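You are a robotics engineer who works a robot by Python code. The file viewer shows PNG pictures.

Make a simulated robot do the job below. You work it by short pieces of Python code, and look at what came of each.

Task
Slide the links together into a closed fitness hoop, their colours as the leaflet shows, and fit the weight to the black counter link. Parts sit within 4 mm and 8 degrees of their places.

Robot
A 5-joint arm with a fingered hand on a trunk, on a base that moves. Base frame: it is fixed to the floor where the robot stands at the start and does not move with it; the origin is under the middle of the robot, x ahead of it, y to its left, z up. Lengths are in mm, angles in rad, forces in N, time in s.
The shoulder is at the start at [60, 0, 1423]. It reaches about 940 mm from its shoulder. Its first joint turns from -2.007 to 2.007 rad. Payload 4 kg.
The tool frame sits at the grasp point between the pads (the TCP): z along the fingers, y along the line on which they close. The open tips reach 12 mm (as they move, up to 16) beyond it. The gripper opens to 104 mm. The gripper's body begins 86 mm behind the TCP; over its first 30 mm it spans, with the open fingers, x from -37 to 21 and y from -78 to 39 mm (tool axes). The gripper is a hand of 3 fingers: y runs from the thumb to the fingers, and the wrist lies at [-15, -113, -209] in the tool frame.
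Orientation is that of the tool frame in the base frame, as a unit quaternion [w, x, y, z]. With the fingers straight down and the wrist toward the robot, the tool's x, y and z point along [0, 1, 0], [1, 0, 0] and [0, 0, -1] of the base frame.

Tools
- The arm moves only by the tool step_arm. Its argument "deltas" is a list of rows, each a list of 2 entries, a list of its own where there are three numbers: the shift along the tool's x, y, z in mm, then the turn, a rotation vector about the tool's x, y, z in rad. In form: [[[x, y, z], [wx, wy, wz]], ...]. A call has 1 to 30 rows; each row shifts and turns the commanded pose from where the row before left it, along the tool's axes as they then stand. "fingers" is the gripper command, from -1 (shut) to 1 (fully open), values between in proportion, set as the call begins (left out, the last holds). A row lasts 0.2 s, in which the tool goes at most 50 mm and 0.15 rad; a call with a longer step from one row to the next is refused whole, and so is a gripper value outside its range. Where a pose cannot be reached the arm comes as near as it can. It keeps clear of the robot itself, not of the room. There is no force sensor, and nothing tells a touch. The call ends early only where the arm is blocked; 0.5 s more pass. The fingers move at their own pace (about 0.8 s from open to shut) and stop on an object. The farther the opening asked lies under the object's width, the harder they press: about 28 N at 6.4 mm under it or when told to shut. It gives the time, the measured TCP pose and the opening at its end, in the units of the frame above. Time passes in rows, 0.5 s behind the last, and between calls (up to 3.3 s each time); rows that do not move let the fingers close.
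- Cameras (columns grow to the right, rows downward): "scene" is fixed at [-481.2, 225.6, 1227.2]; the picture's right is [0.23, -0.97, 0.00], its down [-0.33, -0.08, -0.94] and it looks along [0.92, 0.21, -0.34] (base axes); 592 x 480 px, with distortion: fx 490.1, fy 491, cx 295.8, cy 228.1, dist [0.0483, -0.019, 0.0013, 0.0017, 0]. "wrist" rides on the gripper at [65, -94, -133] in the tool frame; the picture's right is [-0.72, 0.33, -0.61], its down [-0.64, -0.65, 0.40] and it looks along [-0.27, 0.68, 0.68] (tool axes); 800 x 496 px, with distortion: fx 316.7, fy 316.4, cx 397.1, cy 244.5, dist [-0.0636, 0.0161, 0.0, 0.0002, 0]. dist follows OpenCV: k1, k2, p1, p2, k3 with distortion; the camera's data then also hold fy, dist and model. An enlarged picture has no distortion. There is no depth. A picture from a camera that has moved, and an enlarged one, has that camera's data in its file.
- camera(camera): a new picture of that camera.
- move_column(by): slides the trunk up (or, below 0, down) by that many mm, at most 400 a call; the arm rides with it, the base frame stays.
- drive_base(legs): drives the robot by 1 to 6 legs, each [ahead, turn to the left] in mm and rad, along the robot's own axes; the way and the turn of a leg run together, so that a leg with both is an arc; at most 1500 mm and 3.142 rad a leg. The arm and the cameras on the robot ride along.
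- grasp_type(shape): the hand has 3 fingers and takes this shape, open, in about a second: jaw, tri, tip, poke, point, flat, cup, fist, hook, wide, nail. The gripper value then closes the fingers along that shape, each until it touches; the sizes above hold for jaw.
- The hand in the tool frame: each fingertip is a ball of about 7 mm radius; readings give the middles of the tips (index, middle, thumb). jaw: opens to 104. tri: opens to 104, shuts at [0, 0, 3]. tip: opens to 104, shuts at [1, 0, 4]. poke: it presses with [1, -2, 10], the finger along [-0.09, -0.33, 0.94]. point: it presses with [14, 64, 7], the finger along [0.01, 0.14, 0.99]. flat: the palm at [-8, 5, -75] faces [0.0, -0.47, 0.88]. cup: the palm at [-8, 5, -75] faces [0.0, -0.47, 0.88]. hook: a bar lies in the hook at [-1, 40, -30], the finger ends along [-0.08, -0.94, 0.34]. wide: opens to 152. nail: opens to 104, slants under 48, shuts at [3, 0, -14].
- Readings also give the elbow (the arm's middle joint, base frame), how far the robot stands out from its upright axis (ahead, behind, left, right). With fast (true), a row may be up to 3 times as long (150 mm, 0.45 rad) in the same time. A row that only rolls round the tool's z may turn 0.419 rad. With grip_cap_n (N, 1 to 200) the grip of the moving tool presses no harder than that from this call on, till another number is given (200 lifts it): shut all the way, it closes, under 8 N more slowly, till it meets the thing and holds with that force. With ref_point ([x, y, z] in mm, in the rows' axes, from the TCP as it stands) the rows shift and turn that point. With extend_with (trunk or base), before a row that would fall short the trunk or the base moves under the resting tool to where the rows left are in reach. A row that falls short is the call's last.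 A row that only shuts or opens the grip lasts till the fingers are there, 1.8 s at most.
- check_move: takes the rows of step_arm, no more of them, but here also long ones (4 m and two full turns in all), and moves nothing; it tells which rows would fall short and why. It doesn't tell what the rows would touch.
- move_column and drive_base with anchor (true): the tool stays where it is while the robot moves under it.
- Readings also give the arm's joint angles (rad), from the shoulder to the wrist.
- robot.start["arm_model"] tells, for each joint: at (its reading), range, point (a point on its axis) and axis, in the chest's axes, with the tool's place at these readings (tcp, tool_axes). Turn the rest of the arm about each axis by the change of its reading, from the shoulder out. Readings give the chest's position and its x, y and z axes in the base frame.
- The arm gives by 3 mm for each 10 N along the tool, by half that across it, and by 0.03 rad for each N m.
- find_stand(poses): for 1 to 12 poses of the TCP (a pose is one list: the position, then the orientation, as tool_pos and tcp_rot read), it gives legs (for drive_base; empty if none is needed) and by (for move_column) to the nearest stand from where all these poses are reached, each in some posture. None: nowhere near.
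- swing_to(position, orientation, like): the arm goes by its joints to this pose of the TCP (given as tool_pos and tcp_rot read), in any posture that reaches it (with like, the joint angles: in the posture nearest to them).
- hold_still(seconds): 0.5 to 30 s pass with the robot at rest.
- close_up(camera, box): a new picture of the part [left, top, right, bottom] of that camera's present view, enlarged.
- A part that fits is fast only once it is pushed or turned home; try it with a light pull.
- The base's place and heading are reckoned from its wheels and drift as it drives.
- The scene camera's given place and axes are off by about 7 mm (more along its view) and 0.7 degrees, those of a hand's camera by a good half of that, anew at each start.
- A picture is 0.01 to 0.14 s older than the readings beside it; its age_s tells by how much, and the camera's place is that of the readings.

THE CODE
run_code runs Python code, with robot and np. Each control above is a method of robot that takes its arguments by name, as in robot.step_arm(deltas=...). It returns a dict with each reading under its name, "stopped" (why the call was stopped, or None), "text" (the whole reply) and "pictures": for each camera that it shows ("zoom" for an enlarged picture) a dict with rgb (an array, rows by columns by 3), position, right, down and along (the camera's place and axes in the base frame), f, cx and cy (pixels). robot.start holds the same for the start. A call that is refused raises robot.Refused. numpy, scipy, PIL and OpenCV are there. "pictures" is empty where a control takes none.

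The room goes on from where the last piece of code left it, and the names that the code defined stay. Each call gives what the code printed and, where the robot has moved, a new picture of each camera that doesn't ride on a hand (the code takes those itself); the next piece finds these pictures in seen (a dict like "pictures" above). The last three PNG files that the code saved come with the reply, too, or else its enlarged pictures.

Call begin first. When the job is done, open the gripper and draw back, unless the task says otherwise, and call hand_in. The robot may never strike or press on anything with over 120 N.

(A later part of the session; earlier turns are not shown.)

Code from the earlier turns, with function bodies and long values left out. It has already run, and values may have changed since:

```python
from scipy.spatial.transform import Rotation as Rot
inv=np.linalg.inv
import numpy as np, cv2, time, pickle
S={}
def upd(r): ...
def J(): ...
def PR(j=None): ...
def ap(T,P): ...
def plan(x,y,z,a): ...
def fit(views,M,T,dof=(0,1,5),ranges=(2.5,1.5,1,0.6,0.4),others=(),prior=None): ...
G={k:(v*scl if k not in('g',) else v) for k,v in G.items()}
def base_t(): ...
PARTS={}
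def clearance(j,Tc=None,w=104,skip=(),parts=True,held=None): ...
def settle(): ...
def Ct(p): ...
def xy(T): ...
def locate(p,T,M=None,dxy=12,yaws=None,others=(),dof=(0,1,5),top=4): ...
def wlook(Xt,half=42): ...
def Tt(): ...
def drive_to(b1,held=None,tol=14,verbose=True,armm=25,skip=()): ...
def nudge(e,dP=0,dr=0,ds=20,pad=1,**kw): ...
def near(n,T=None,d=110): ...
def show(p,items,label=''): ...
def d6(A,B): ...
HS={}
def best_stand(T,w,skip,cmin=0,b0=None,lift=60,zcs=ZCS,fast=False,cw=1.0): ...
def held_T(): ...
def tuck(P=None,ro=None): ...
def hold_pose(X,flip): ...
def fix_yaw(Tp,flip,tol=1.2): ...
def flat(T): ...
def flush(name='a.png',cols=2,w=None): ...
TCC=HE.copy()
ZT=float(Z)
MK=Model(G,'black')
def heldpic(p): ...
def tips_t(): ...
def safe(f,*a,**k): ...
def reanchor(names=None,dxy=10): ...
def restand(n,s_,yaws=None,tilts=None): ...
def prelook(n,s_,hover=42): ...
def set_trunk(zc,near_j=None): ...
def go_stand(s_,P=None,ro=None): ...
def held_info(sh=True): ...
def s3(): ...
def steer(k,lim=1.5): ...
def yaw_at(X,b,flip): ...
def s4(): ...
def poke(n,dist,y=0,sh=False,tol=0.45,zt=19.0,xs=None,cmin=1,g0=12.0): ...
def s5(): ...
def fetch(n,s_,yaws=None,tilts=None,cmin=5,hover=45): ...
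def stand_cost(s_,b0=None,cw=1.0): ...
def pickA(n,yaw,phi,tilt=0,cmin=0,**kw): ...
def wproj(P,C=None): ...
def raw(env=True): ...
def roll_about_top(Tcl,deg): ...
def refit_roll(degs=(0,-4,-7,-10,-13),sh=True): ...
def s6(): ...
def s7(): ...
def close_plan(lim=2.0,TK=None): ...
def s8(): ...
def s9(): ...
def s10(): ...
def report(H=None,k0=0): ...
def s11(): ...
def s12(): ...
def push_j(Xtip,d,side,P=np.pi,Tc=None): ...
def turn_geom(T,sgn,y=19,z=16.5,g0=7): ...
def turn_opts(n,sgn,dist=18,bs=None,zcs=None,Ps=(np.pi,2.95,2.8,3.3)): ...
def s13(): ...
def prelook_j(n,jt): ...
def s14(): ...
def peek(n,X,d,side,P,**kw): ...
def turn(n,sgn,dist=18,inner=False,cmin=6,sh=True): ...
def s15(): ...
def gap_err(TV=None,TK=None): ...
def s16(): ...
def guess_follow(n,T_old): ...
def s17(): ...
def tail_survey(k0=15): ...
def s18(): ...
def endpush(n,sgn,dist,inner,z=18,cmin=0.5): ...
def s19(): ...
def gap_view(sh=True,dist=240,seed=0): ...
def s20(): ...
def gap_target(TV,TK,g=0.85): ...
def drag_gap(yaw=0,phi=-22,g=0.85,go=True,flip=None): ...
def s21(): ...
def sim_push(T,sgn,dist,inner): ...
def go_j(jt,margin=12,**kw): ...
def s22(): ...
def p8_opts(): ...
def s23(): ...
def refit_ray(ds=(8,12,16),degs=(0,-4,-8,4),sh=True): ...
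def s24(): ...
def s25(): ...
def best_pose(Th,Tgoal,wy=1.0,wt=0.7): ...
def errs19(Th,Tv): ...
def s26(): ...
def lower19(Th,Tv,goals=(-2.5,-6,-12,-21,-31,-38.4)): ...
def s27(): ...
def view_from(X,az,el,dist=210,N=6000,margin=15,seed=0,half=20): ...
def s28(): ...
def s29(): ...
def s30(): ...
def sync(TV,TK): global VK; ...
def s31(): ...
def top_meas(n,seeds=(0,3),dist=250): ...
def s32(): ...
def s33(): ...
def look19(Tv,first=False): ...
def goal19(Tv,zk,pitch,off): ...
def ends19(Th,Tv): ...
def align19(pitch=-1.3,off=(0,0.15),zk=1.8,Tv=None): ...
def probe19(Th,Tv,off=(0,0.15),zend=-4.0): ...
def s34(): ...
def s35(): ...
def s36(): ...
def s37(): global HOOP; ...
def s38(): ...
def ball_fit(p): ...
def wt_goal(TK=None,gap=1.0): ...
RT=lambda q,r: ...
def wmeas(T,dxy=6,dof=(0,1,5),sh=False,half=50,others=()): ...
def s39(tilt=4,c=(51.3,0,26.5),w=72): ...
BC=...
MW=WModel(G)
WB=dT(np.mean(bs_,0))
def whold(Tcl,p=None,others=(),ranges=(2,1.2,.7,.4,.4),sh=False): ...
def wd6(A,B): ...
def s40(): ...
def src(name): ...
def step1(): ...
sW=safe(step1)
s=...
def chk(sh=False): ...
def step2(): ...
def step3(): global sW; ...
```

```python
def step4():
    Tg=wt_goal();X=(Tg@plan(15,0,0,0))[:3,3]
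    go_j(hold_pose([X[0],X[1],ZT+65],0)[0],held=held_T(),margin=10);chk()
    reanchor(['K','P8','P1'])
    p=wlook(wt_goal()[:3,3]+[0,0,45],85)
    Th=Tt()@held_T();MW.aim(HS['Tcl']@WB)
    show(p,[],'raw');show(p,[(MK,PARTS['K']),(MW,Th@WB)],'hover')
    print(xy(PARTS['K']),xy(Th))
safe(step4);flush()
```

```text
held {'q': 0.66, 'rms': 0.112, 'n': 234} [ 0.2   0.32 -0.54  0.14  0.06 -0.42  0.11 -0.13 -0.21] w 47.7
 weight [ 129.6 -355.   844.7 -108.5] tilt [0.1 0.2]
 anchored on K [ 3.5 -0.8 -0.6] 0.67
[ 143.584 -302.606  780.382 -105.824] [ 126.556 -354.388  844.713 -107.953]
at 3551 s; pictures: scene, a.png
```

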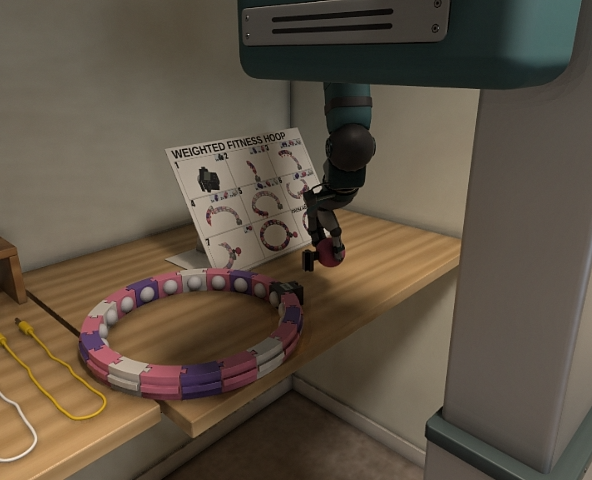

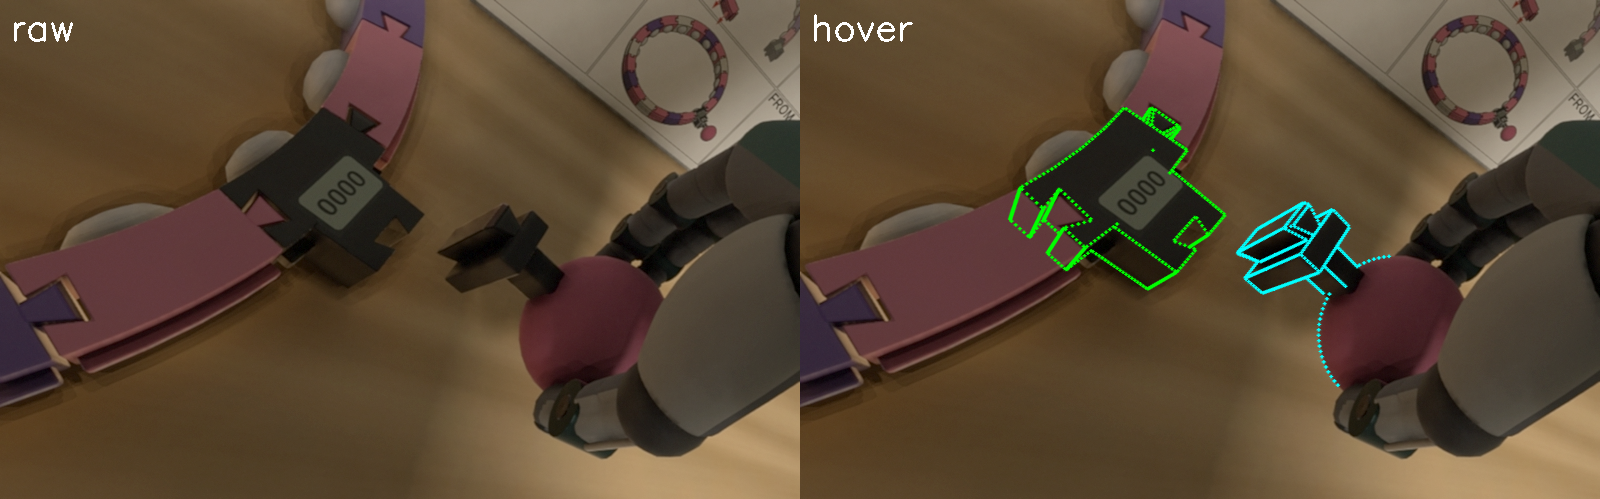

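```python
def step5():
    for it in range(2):
        b=base_t();fix_yaw(wt_goal(),0,0.7)
        if np.abs(b-base_t()).max()<0.5: break
        X=(wt_goal()@plan(15,0,0,0))[:3,3]
        go_j(hold_pose([X[0],X[1],ZT+60],0)[0],held=held_T(),margin=10);chk()
        reanchor(['K','P8','P1'])
    p=wlook(wt_goal()[:3,3]+[0,0,45],60)
    Th=Tt()@held_T();MW.aim(HS['Tcl']@WB)
    show(p,[],'raw');show(p,[(MK,PARTS['K']),(MW,Th@WB)],'hover')
    print(xy(PARTS['K']),xy(Th),base_t())
safe(step5);flush()
```

```text
yaw off by 0.5
[ 143.584 -302.606  780.382 -105.824] [ 126.556 -354.388  844.713 -107.953] [-243.706 -206.092    0.06 ]
at 3551 s; pictures: a.png
```

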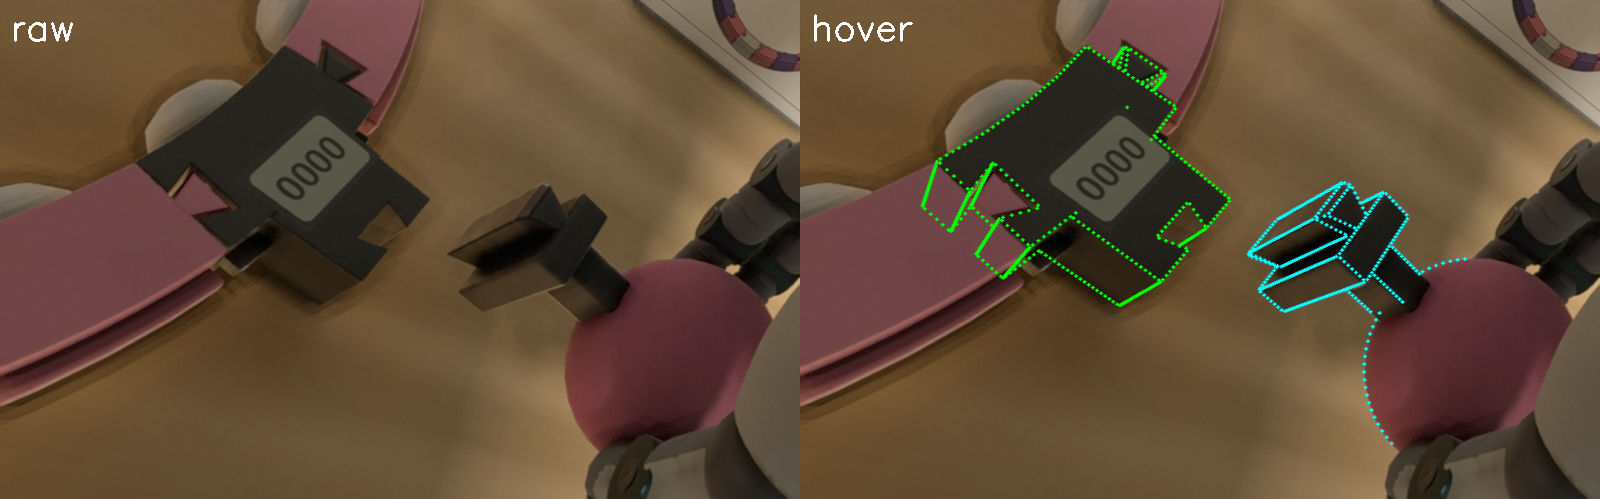

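```python
code='''
def lookW(TK,first=False,upd_=True,half=48):
    C=Tt()@TCC;Th=C@HS['Tcl'];X=(ap(Th,np.array([[12,0,18.]]))[0]+ap(TK,np.array([[28,0,28.]]))[0])/2
    p=wlook(X,half+max(0,Th[2,3]-ZT)*0.15);C=Ct(p)
    Tcl,qh,_=whold(HS['Tcl'],p=heldpic(p),others=[(MK,inv(C)@TK)],ranges=(1.5,1,.6,.4,.4))
    slip=wd6(HS['Tcl'],Tcl)
    if qh['q']>0.42 and upd_: HS['Tcl']=Tcl
    MW.aim(Tcl@WB);oth=near('K')+[(MW,C@Tcl@WB)];TK=flat(TK)
    T1,qp=fit([(p,C)],MK,TK,dof=(0,1,2,5),ranges=(2,1.2,.7,.4),others=oth)
    if first or qp['q']<0.55:
        T2,q=locate(p,TK,MK,dxy=4,yaws=np.radians([-2,0,2]),others=oth,top=2)
        T2,q=fit([(p,C)],MK,T2,dof=(0,1,2,5),ranges=(1.5,1,.7,.4),others=oth)
        if q['q']>qp['q']: T1,qp=T2,q
    return C@Tcl,T1,qh,qp,slip,p
def errW(TK,Th):
    """gap, lateral, height of the tenon's foot over the top of K, roll, pitch, yaw"""
    D=inv(wt_goal(TK,0))@Th;f=ap(D,np.array([[-4,0,0.]]))[0]+[4,0,-G['H']]
    return np.r_[f,np.degrees(Rot.from_matrix(D[:3,:3]).as_rotvec())]
def showW(p,Th,TK,t=''):
    MW.aim(inv(Ct(p))@Th@WB);show(p,[],'raw');show(p,[(MK,TK),(MW,Th@WB)],t)
def alignW(h=4.0,gap=1.3,lat=0.0,TK=None):
    nrot=0
    if TK is None:
        Th=Tt()@held_T();e,dP,dr,res=best_pose(Th,plan(0,0,G['H']+h+5,0)@wt_goal(PARTS['K'],gap));nudge(e,dP,dr,ds=10);settle();TK=PARTS['K']
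    for it in range(14):
        Th,TK,qh,qp,slip,p=lookW(TK,first=it==0);Tg=plan(0,0,G['H']+h,0)@wt_goal(TK,gap)@plan(0,lat,0,0)
        if min(qh['q'],qp['q'])<0.4: showW(p,Th,TK,'?');raise RuntimeError('poor fit %s %s'%(qh,qp))
        E=errW(TK,Th);e,dP,dr,res=best_pose(Th,Tg);print('  ',E.round(2),'best',res.round(2),'Kz %.2f'%(TK[2,3]-ZT),qh['q'],qp['q'],slip[[0,1,2,6,7,8]].round(1))
        rot=np.abs(E[3:]-res).max()>0.6 and nrot<3
        if not rot and abs(E[0]-gap)<0.3 and abs(E[1]-lat)<0.3 and abs(E[2]-h)<1.2: break
        if rot: nrot+=1;nudge(e+[0,0,0.5],dP,dr)
        else:
            d=TK[:3,:3]@(np.array([gap,lat,h])-E[:3]);nudge(d*(0.75 if np.abs(d).max()<1.5 else 1))
        settle()
    showW(p,Th,TK,'aligned');return Th,TK
'''
open('lib32.py','a').write(code);exec(code)
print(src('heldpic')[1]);print(WB.round(3))
r_=safe(alignW);flush()
```

```text
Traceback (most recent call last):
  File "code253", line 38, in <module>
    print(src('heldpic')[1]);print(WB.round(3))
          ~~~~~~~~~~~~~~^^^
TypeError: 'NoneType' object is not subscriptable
at 3551 s; pictures: none, as the robot has not moved
```

```python
import subprocess
code=code.replace("p=heldpic(p),others","p=p,others");open('lib32.py','a').write(code);exec(code)
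r_=safe(alignW);flush()
```

```text
[ 1.91 -1.06  8.81  0.68  0.06 -0.39] best [0.03 0.11 0.03] Kz 0.73 0.61 0.7 [-0.2 -0.  -0.1  0.5  0.   0.3]
   [0.06 0.16 4.94 1.58 0.87 0.99] best [0.43 1.43 0.36] Kz 0.45 0.56 0.7 [-0.9 -0.1  0.6  1.5  0.7  0.9]
   [ 1.01  0.78  4.22  0.92  1.14 -0.12] best [0.32 1.08 0.26] Kz 1.04 0.56 0.67 [-0.2  0.4  0.3  0.7 -0.3 -0.5]
   [ 1.95  0.02  4.73  0.92  1.   -0.11] best [0.31 1.05 0.25] Kz 0.00 0.6 0.66 [-0.1 -0.3  0.6  0.  -0.1 -0. ]
   [ 1.59 -0.21  3.44 -1.09  0.59 -0.08] best [0.06 0.21 0.05] Kz 0.73 0.57 0.69 [ 1.1 -0.5 -1.2 -1.5 -0.5 -0.3]
at 3558 s; pictures: scene, a.png
```

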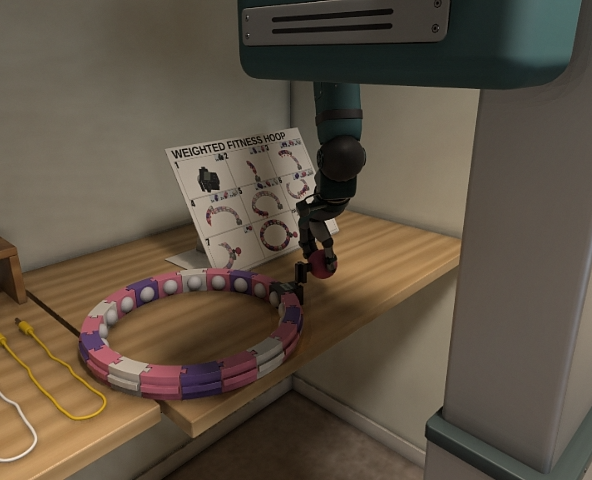

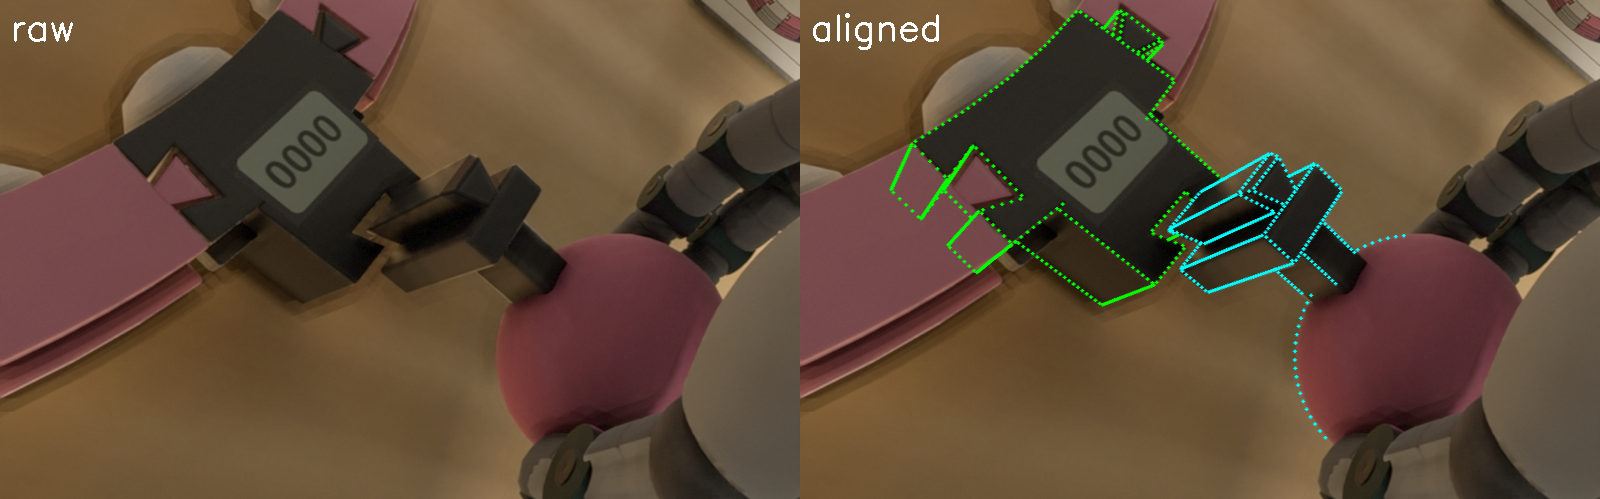

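```python
ThW,TKW=r_
def multiW(TK,n=4):
    Es=[];Ts=[];Ks=[]
    for i in range(n):
        Th,TK2,qh,qp,slip,p=lookW(TK,upd_=False);E=errW(TK2,Th);print('  ',E.round(2),'Kz %.2f'%(TK2[2,3]-ZT),qh['q'],qp['q'],slip[[0,1,2,6,7,8]].round(1));Es.append(E);Ts.append(inv(Ct(p))@Th);Ks.append(TK2)
    def avg(L):
        T=np.eye(4);T[:3,:3]=Rot.from_matrix([t[:3,:3] for t in L]).mean().as_matrix();T[:3,3]=np.mean([t[:3,3] for t in L],0);return T
    Tcl=avg(Ts);TK=avg(Ks);print(' mean',np.mean(Es,0).round(2));return Tcl,TK,p
def step6():
    global TKW
    Tcl,TKW,p=multiW(TKW);HS['Tcl']=Tcl;Th=Tt()@held_T()
    p=wlook(ap(Th,np.array([[-3,0,0.]]))[0],22);showW(p,Th,TKW,'close')
safe(step6);flush()
```

```text
[ 1.15 -0.87  4.11 -1.73  1.09  0.57] Kz 0.68 0.64 0.71 [-0.4 -0.7  0.6 -0.6  0.5  0.6]
   [ 1.15 -0.87  4.15 -1.71  1.13  0.6 ] Kz 0.63 0.64 0.69 [-0.5 -0.7  0.6 -0.6  0.5  0.6]
   [ 1.14 -0.86  4.13 -1.68  1.12  0.61] Kz 0.68 0.64 0.7 [-0.5 -0.7  0.6 -0.6  0.5  0.7]
   [ 1.15 -0.82  4.09 -1.61  1.08  0.56] Kz 0.69 0.63 0.7 [-0.4 -0.6  0.6 -0.5  0.5  0.6]
 mean [ 1.15 -0.85  4.12 -1.68  1.11  0.58]
at 3558 s; pictures: a.png
```

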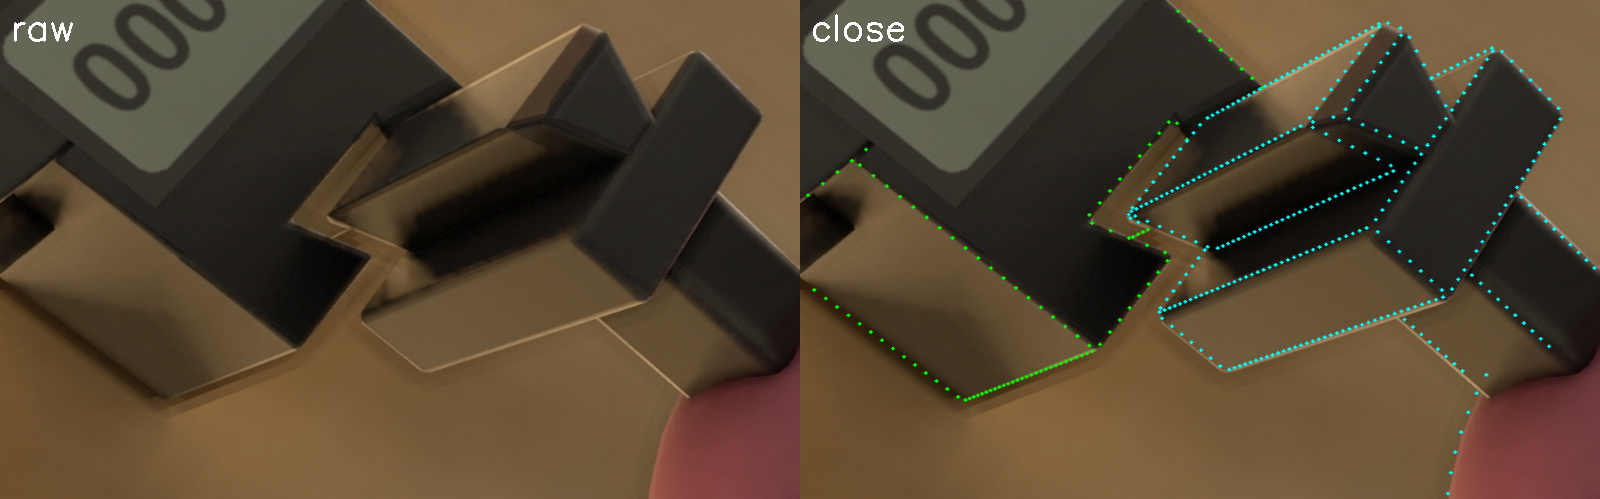

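```python
r=src('Model');print(r[0],len(r[1]));print(r[1][:5800])
```

```text
lib4.py 579
class Model:
    def __init__(s,G,kind='link',step=1.3):
        s.kind=kind;A,B,W,s.F=build(G,kind)
        L=np.linalg.norm(B-A,axis=1);ei=[];ss=[]
        for k,l in enumerate(L):
            if l<1.2: continue
            n=max(1,int((l-1.0)/step));m=min(0.7,l/3)/l
            t=np.linspace(m,1-m,n) if n>1 else [0.5]
            ei+=[k]*n;ss+=list(t)
        s.ei=np.array(ei);s.ss=np.array(ss)[:,None];s.W=W[s.ei];s.setG(G)
    def setG(s,G):
        A,B,W,s.F=build(G,s.kind);s.P=A[s.ei]*(1-s.ss)+B[s.ei]*s.ss
        D=(B-A)[s.ei];s.D=D/np.linalg.norm(D,axis=1)[:,None]
at 3558 s; pictures: none, as the robot has not moved
```

```python
r=src('build')
def step7():
    global TKW
    Th=Tt()@held_T();Tg=plan(0,0,G['H']+3.0,0)@wt_goal(TKW,1.3)
    e,dP,dr,res=best_pose(Th,Tg);print(e.round(2),dP,dr,res.round(2))
    nudge(e,dP,dr);settle()
    Th0=Tt()@held_T();print('by arm',errW(TKW,Th0).round(2))
    Tcl,TKW,p=multiW(TKW,2);Th=Tt()@TCC@Tcl;print('old in-hand',errW(TKW,Th0).round(2))
    p=wlook(ap(Th,np.array([[-3,0,3.]]))[0],16);showW(p,Th,TKW,'close');return Tcl,p
r7=safe(step7);flush()
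```

```text
[-0.44  0.22 -0.8 ] -0.03406834490115939 0.006965504367500675 [0.22 0.74 0.19]
by arm [1.48 0.5  3.97 0.06 0.67 0.45]
   [ 2.35  1.49  2.65  0.9  -0.14 -0.32] Kz 0.58 0.6 0.7 [ 0.9  1.1 -1.2  0.8 -0.8 -0.7]
   [ 2.31  1.42  2.68  0.8  -0.06 -0.24] Kz 0.58 0.61 0.71 [ 0.8  1.  -1.1  0.7 -0.7 -0.6]
 mean [ 2.33  1.46  2.67  0.85 -0.1  -0.28]
old in-hand [1.54 0.48 4.06 0.06 0.67 0.34]
at 3559 s; pictures: scene, a.png
```

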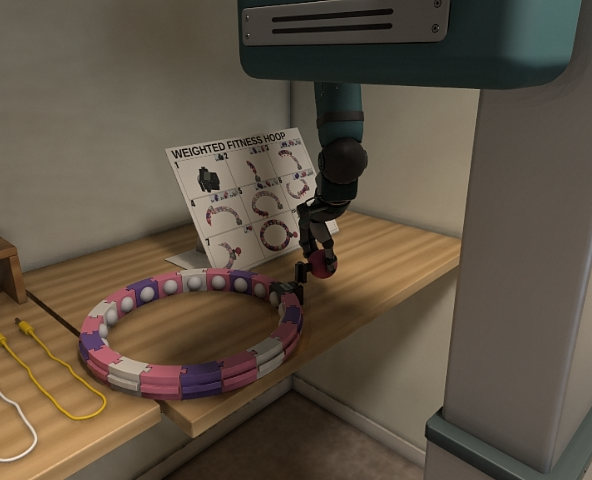

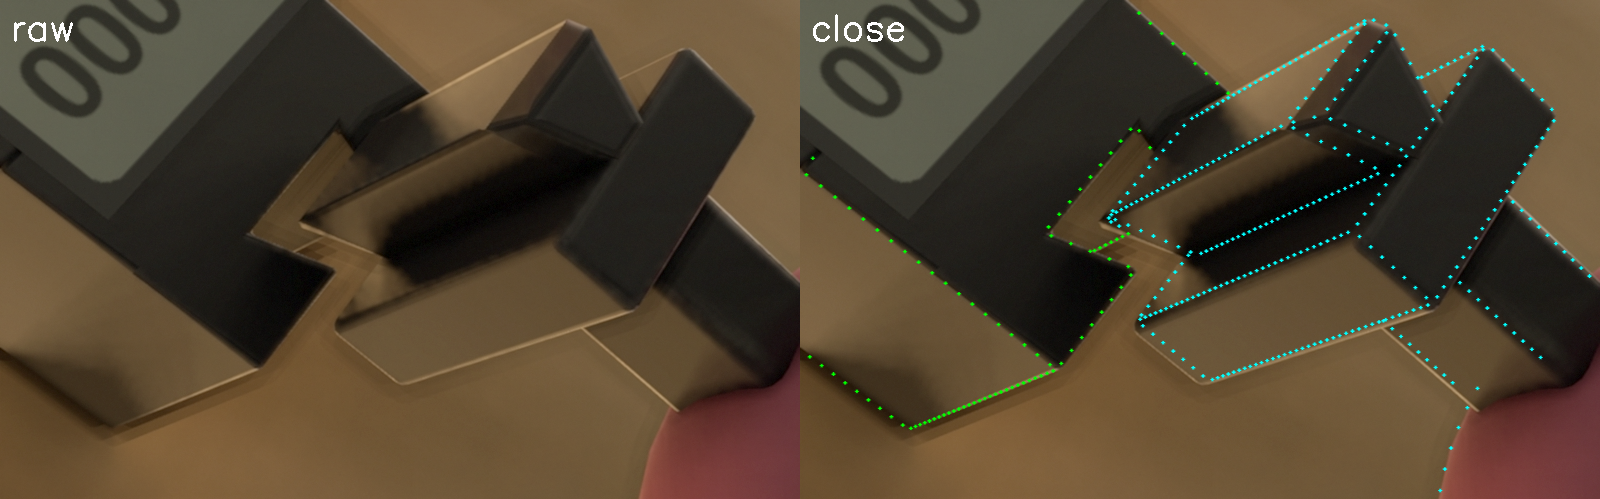

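```python
code='''
def wtrack(p0,p1):
    """image shift of the weight's top (plate and tenon) between two pictures, in the camera's own frame"""
    return None
def downW(dz,dx=0,dy=0,half=18,sh=True):
    global TKW
    nudge(TKW[:3,:3]@np.array([dx,dy,dz]),ds=1.5);settle()
    Th0=Tt()@held_T();Ea=errW(TKW,Th0)
    Th,TK2,qh,qp,slip,p=lookW(TKW,upd_=False)
    print(' arm',Ea.round(2),'| K now',errW(TK2,Th0)[:3].round(2),'| fit',errW(TK2,Th).round(2),qh['q'],qp['q'],'slip',slip.round(1),'w',S['grip_width'])
    if sh:
        p=wlook(ap(TKW,np.array([[38,0,42.]]))[0],half);show(p,[],'dz %.1f'%dz)
    return Th,TK2
'''
exec(code);open('lib32.py','a').write(code)
def step8():
    downW(-2.0,dx=-0.3);downW(-1.5)
safe(step8);flush()
```

```text
arm [1.57 0.35 0.55 0.07 0.65 0.37] | K now [ 1.47 -0.18  0.93] | fit [ 1.55 -0.22  0.74  0.07  0.53  0.05] 0.63 0.71 slip [ 0.1  0.2 -0.2  0.  -0.  -0.1 -0.  -0.1 -0.3] w 47.1
 arm [ 2.15  0.19 -0.38  0.09  0.62  0.37] | K now [ 1.92 -0.18 -0.08] | fit [ 1.77 -0.09 -0.31  0.11  0.48  0.11] 0.64 0.72 slip [ 0.1  0.2 -0.2  0.   0.  -0.1 -0.  -0.1 -0.2] w 47.1
at 3561 s; pictures: scene, a.png
```

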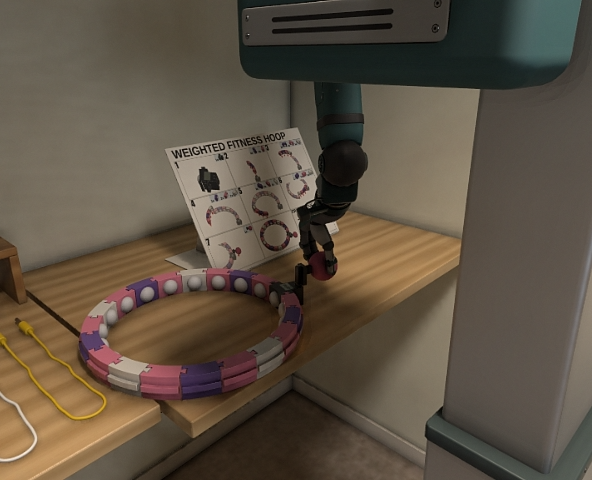

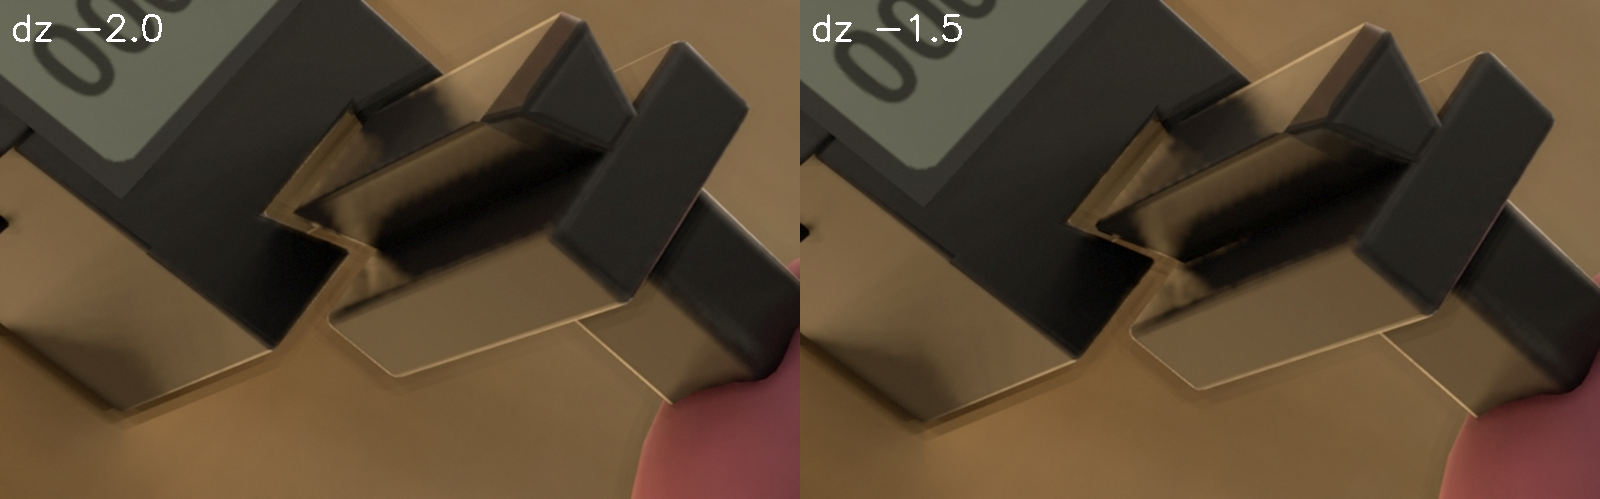

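```python
def step9():
    downW(-0.8,dx=-0.9,dy=0.2);downW(-1.5,dx=-0.2)
safe(step9);flush()
```

```text
arm [ 0.83  0.21 -1.06  0.08  0.7   0.42] | K now [ 0.97  0.08 -1.04] | fit [ 0.26  0.8  -0.19  1.92  1.32  0.29] 0.59 0.7 slip [-0.7  0.8  0.8 -0.4  0.   0.2  1.8  0.6  0.1] w 47.1
 arm [-0.01  0.45 -2.06  0.05  0.75  0.35] | K now [ 1.37 -0.4  -3.03] | fit [ 0.3  -0.21 -1.94  1.85  1.37  0.55] 0.66 0.67 slip [-1.   0.5  1.3 -0.7 -0.1  0.7  1.8  0.6  0.3] w 47.1
at 3563 s; pictures: scene, a.png
```

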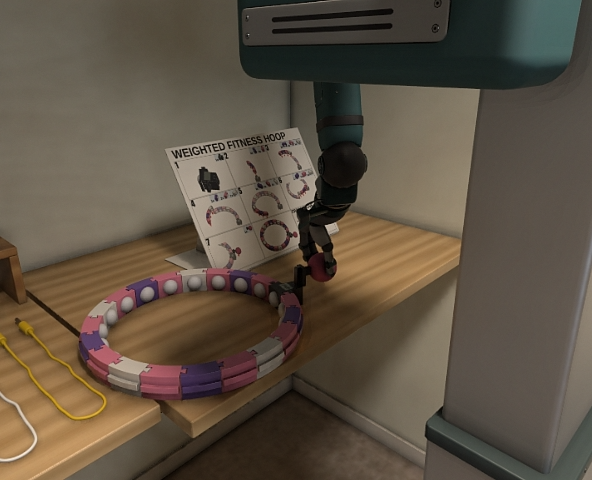

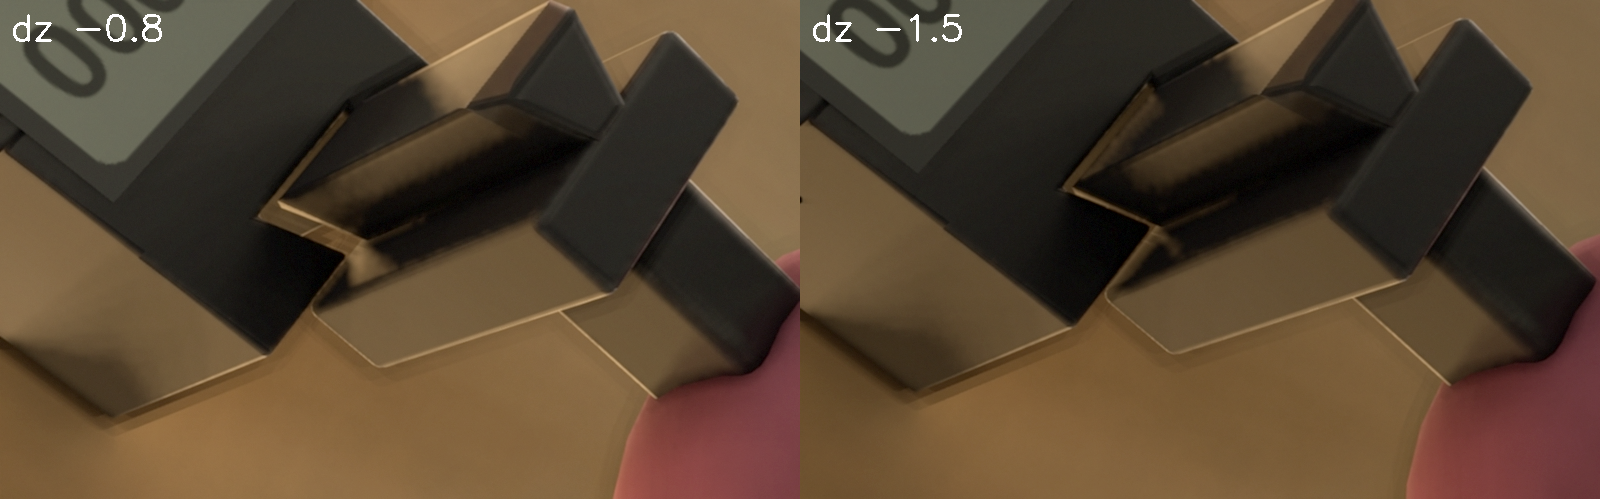

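```python
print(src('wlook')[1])
XC=ap(HS['Tcl'],np.array([[10,0,28.]]))[0]   # fixed point in the camera frame
def wcrop():
    return wlook(ap(Tt()@TCC,XC[None])[0],26)
def cmpW(a,b):
    ga,gb=[cv2.GaussianBlur(cv2.cvtColor(np.ascontiguousarray(x['rgb']),cv2.COLOR_RGB2GRAY).astype(np.float32),(0,0),1.0) for x in (a,b)]
    im=np.clip(np.dstack([ga,gb,gb])*2,0,255).astype(np.uint8);q=dict(b);q['rgb']=im;return q
def step10():
    global cA,cB
    cA=wcrop();downW(-2.0,sh=False);downW(-2.0,sh=False);cB=wcrop()
    show(cmpW(cA,cB),[],'red before, cyan after');show(cB,[],'now')
safe(step10);flush()
```

```text
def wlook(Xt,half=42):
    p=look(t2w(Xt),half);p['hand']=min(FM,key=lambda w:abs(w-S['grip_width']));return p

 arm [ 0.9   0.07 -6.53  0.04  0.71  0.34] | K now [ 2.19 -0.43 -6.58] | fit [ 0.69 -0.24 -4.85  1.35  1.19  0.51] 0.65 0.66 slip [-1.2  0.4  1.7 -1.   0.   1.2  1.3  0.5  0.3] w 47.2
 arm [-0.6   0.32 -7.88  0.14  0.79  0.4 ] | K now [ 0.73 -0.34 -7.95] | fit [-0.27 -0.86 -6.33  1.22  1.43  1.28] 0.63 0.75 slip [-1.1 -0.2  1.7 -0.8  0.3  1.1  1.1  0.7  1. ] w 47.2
at 3566 s; pictures: scene, a.png
```

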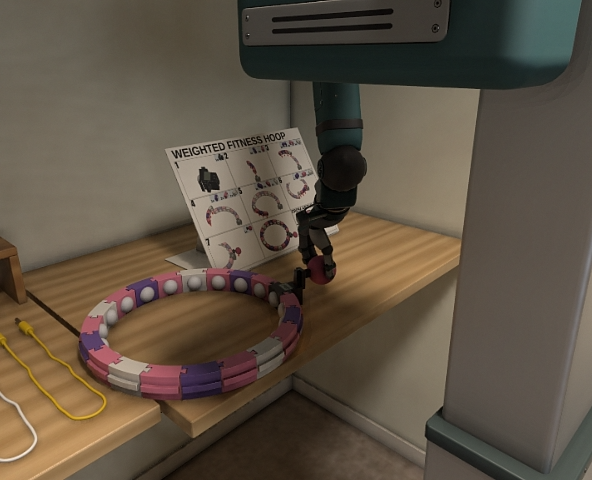

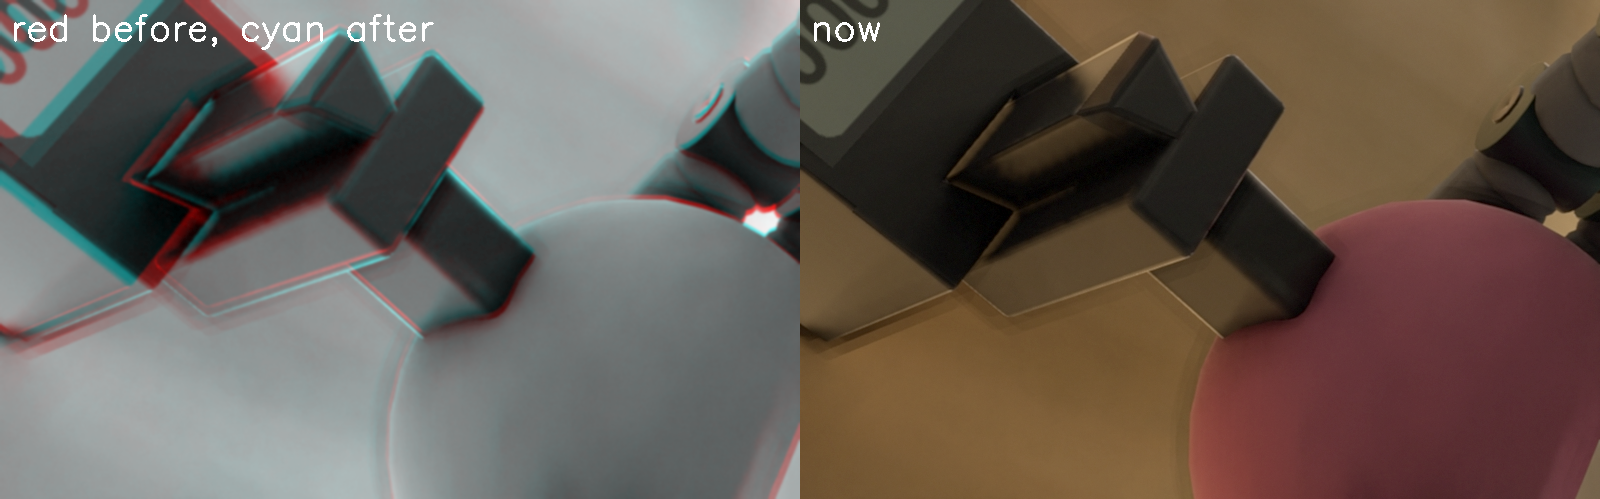

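```python
def step11():
    global cB
    for dz,dy in ((-5,-0.4),(-7,0),(-8,0)):
        Th,TK2=downW(dz,dy=dy,sh=False)
        sl=wd6(Tt()@held_T(),Th)
        if sl[2]>3.6 or np.abs(sl[6:8]).max()>3.5: print('stop');break
    c=wcrop();show(cmpW(cB,c),[],'red before, cyan after');show(c,[],'now');cB=c
safe(step11);flush()
```

```text
arm [ -1.53   0.97 -12.53   0.17   0.78   0.4 ] | K now [  1.26   0.14 -12.27] | fit [ -0.26  -0.46 -10.51   1.24   1.75   1.01] 0.69 0.75 slip [-1.2 -0.2  1.9 -0.8  0.3  1.   1.1  1.   1.1] w 47.2
 arm [  0.49  -0.45 -19.81   0.14   0.72   0.43] | K now [  1.77  -0.43 -19.4 ] | fit [  0.46  -0.44 -17.2    1.47   1.66   0.78] 0.66 0.72 slip [-1.2  0.2  2.4 -0.8 -0.4  1.5  1.3  0.9  0.1] w 47.1
 arm [ -0.4   -0.23 -27.08   0.14   0.72   0.43] | K now [  1.5   -1.   -26.63] | fit [  0.59   0.26 -25.13   1.99   0.88  -0.71] 0.74 0.76 slip [-0.7  1.4  1.5 -0.7 -0.5  1.3  1.8  0.2 -1.1] w 47.5
at 3571 s; pictures: scene, a.png
```

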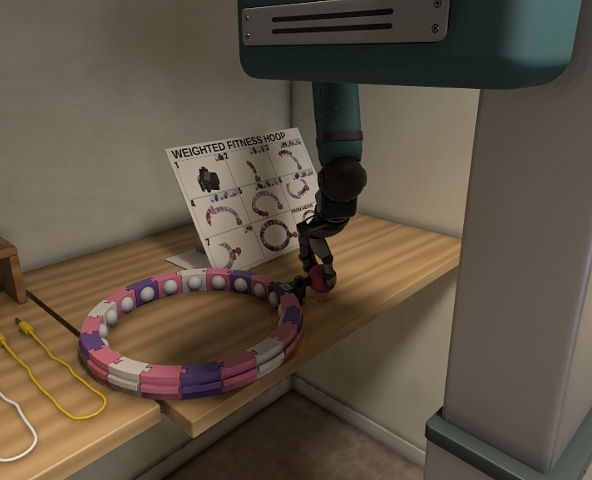

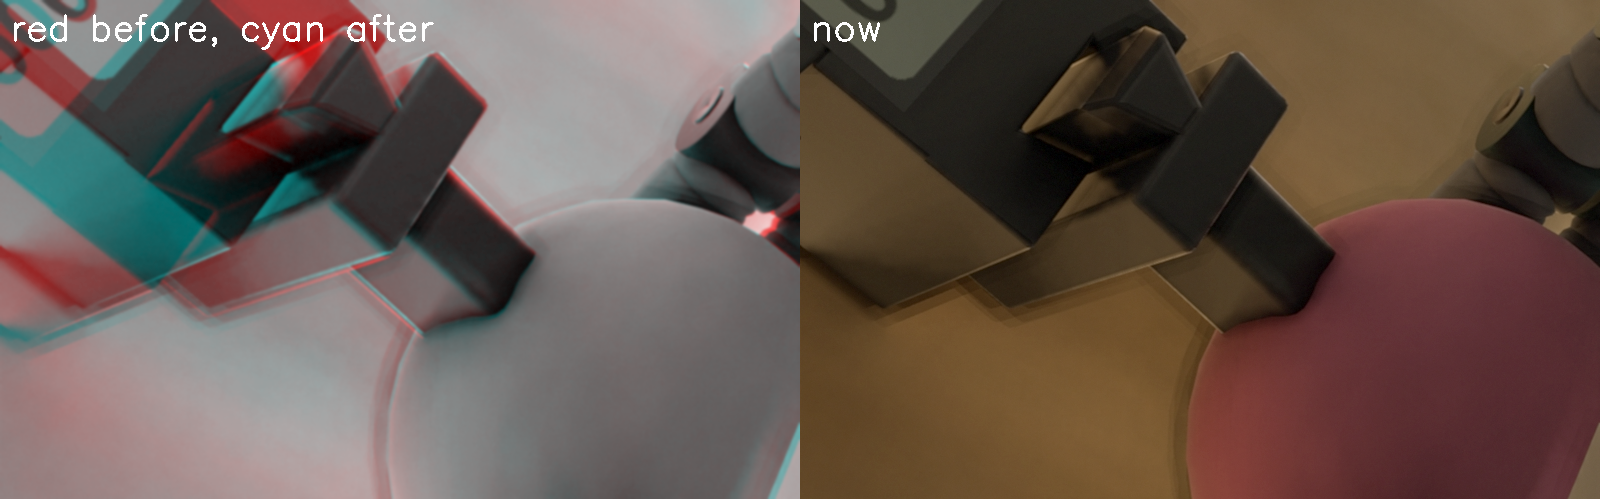

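```python
def step12():
    global cB
    for dz,dy,dx in ((-6,0.5,0),(-4,0,0)):
        Th,TK2=downW(dz,dx=dx,dy=dy,sh=False)
    c=wcrop();show(cmpW(cB,c),[],'red before, cyan after');show(c,[],'now');cB=c
    print(tips_t().round(1))
safe(step12);flush()
```

```text
arm [ -0.82   0.03 -32.97   0.11   0.8    0.36] | K now [  0.39   0.02 -32.57] | fit [  1.47   3.48 -33.71   5.86   0.43   1.24] 0.33 0.65 slip [ 1.3  3.7 -1.   1.1  0.9 -0.7  5.7 -0.5 -0.1] w 47.4
 arm [ -1.1    0.15 -35.69   0.15   0.8    0.37] | K now [  0.16  -0.42 -36.29] | fit [  0.42  -1.77 -34.07  -0.44  -0.57   0.43] 0.26 0.56 slip [ 0.  -1.1  2.1 -0.6 -1.1  3.4 -0.6 -1.4 -0.3] w 47.4
[[ 150.7 -391.4  802.9]
 [ 146.5 -407.   805.3]
 [  88.5 -379.4  811. ]]
at 3574 s; pictures: scene, a.png
```

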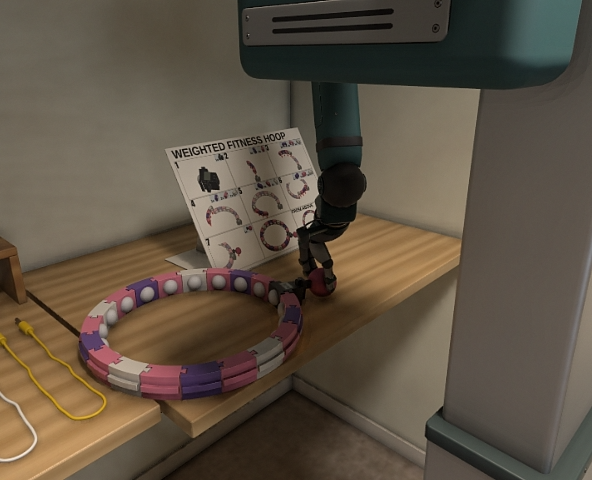

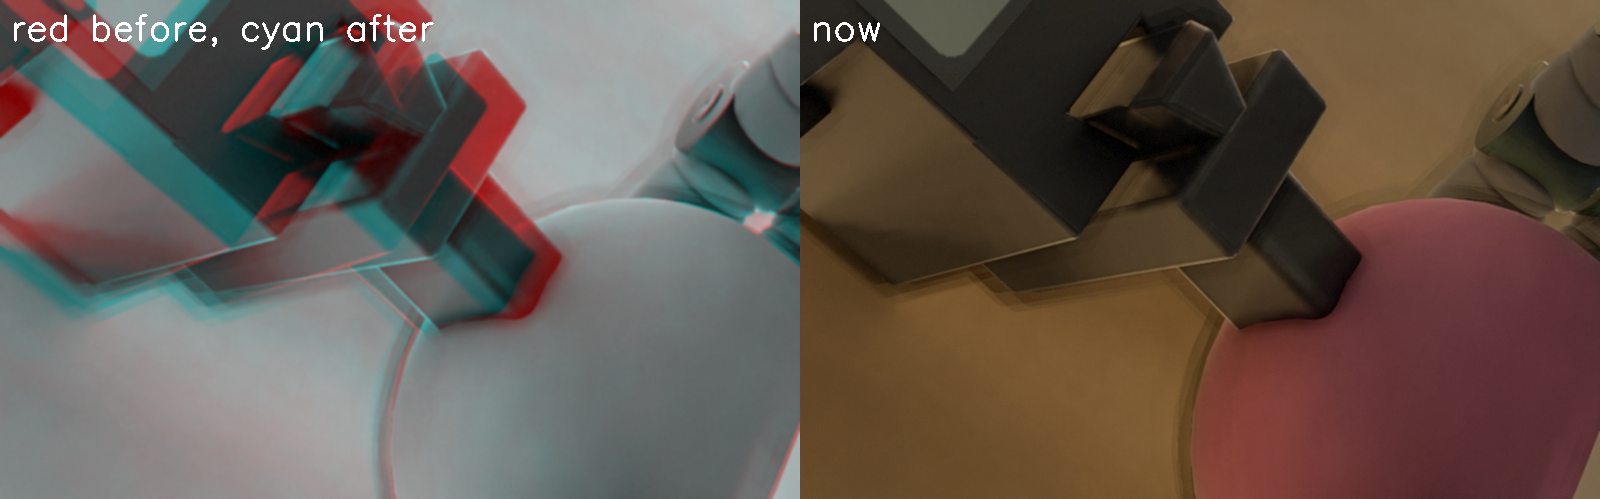

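```python
def rotW(a,ax=1):
    T=np.eye(4);v=np.zeros(3);v[ax]=np.radians(a);T[:3,:3]=Rot.from_rotvec(v).as_matrix();T[:3,3]=BC-T[:3,:3]@BC;return T
def stateW(angles=(0,2,4,6,8,10)):
    C=Tt()@TCC;p=wlook(ap(TKW,np.array([[40,0,25.]]))[0],55);C=Ct(p);best=None
    for a in angles:
        T,q,_=whold(HS['Tcl']@rotW(a),p=p,others=[(MK,inv(C)@TKW)],ranges=(2,1.2,.7,.4,.4));print(a,q,wd6(HS['Tcl'],T).round(1))
        if best is None or q['q']>best[0]['q']: best=(q,T)
    T=best[1];MW.aim(T@WB)
    TK,q=fit([(p,C)],MK,TKW,dof=range(6),ranges=(3,2,1.2,.7,.4),others=near('K')+[(MW,C@T@WB)])
    print('K',q,d6(TKW,TK).round(1),'joint',errW(TK,C@T).round(1));showW(p,C@T,TK,'state');return T,TK
r_=safe(stateW);flush()
```

```text
0 {'q': 0.25, 'rms': 0.118, 'n': 54} [ 1.5 -0.4 -0.7 -0.7 -1.1  3.3 -1.3 -4.2 -1.4]
2 {'q': 0.31, 'rms': 0.09, 'n': 85} [-0.6  3.1  3.2  0.2 -0.   1.2  5.7  1.8 -0.5]
4 {'q': 0.35, 'rms': 0.105, 'n': 99} [-1.2  2.3  4.6  0.3  0.1  1.   3.8  3.5 -0.5]
6 {'q': 0.7, 'rms': 0.126, 'n': 158} [-2.9  0.1  9.   0.  -0.3  1.8  1.2  7.2  0. ]
8 {'q': 0.68, 'rms': 0.124, 'n': 156} [-3.   0.   9.1  0.  -0.3  1.8  1.3  7.3  0.2]
10 {'q': 0.67, 'rms': 0.122, 'n': 153} [-3.  -0.   9.2 -0.  -0.4  1.8  1.2  7.3  0.1]
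K {'q': 0.53, 'rms': 0.143, 'n': 111} [-1.7  0.6  1.3  0.1  1.3  0.1] joint [ -1.8  -0.7 -27.1   1.2   6.7   0.3]
at 3574 s; pictures: a.png
```

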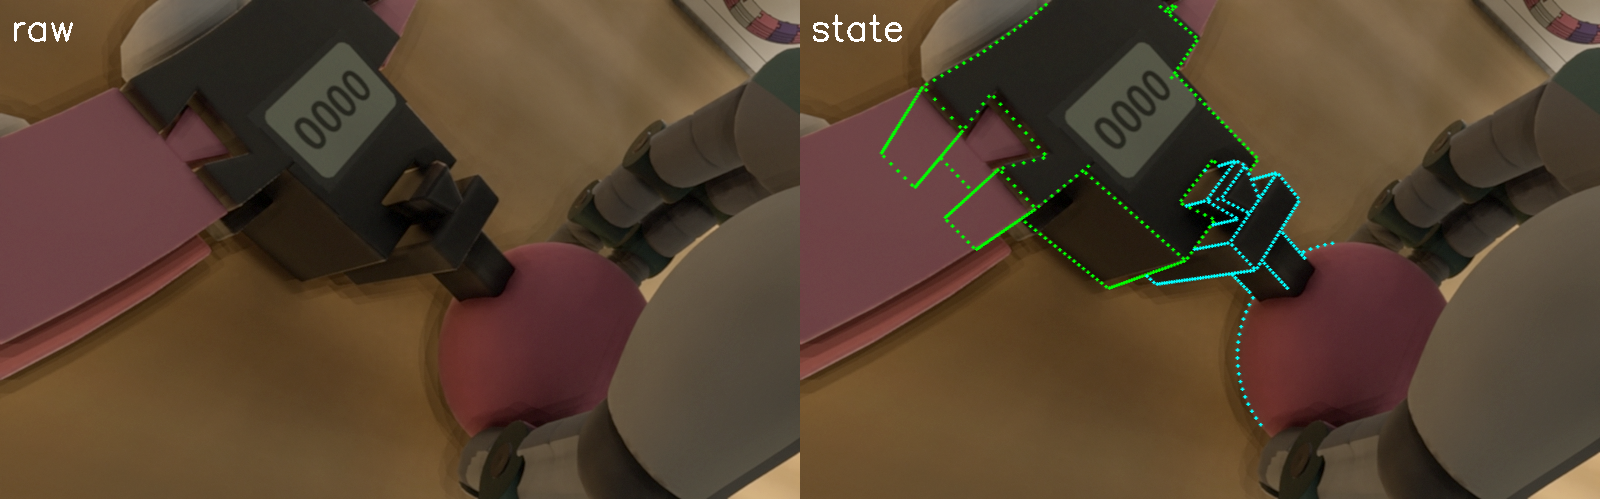

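```python
Tcl_,TK_=r_;Th=Tt()@TCC@Tcl_
print('ball centre over table',(ap(Th,BC[None])[0]-[0,0,ZT]).round(1),'tenon top',(ap(Th,np.array([[-3,0,G['H']]]))[0]-[0,0,ZT]).round(1))
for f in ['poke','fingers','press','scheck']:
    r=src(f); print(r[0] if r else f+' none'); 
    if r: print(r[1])
```

```text
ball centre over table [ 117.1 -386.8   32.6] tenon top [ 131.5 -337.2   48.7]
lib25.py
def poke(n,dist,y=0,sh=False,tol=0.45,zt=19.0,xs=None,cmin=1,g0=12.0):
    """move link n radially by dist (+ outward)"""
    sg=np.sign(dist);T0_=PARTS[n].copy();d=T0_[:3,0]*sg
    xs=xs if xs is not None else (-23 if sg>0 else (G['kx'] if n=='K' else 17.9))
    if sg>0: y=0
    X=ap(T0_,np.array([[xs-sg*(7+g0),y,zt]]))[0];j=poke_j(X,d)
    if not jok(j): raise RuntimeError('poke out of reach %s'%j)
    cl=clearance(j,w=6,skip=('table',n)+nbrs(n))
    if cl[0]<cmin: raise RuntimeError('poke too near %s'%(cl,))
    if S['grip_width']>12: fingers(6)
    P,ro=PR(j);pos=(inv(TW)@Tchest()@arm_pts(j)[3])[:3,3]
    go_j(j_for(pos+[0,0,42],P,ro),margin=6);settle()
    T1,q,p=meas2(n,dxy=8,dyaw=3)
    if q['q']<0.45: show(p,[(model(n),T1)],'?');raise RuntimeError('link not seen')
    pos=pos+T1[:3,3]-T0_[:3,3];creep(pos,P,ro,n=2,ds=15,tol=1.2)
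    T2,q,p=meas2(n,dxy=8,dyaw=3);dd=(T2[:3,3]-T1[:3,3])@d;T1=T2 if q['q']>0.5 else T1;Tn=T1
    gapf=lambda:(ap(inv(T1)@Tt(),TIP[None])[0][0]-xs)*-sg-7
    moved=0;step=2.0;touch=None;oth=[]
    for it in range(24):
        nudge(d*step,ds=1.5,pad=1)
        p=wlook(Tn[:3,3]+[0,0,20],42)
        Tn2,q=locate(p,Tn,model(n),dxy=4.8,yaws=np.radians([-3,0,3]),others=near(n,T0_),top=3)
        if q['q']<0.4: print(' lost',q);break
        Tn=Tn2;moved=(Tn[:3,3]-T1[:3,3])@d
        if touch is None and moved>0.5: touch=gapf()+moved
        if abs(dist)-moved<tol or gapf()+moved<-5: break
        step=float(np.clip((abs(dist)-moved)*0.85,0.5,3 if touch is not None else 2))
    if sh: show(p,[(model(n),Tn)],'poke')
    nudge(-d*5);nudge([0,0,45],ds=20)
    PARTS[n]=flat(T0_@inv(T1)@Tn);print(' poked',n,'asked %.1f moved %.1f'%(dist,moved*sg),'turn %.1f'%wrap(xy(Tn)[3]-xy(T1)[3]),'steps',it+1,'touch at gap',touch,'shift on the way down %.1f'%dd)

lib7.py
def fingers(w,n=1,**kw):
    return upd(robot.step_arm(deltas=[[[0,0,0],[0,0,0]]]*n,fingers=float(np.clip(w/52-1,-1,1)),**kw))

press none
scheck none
at 3574 s; pictures: none, as the robot has not moved
```

```python
def step13():
    global cB
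    Z=[[[0,0,0],[0,0,0]]]
    for cap in (8,3):
        upd(robot.step_arm(deltas=Z*3,grip_cap_n=cap));print(cap,S['grip_width'])
        show(wlook(ap(TKW,np.array([[40,0,25.]]))[0],55),[],'cap %d'%cap)
safe(step13);flush()
```

```text
8 49.2
3 51.2
at 3576 s; pictures: scene, a.png
```

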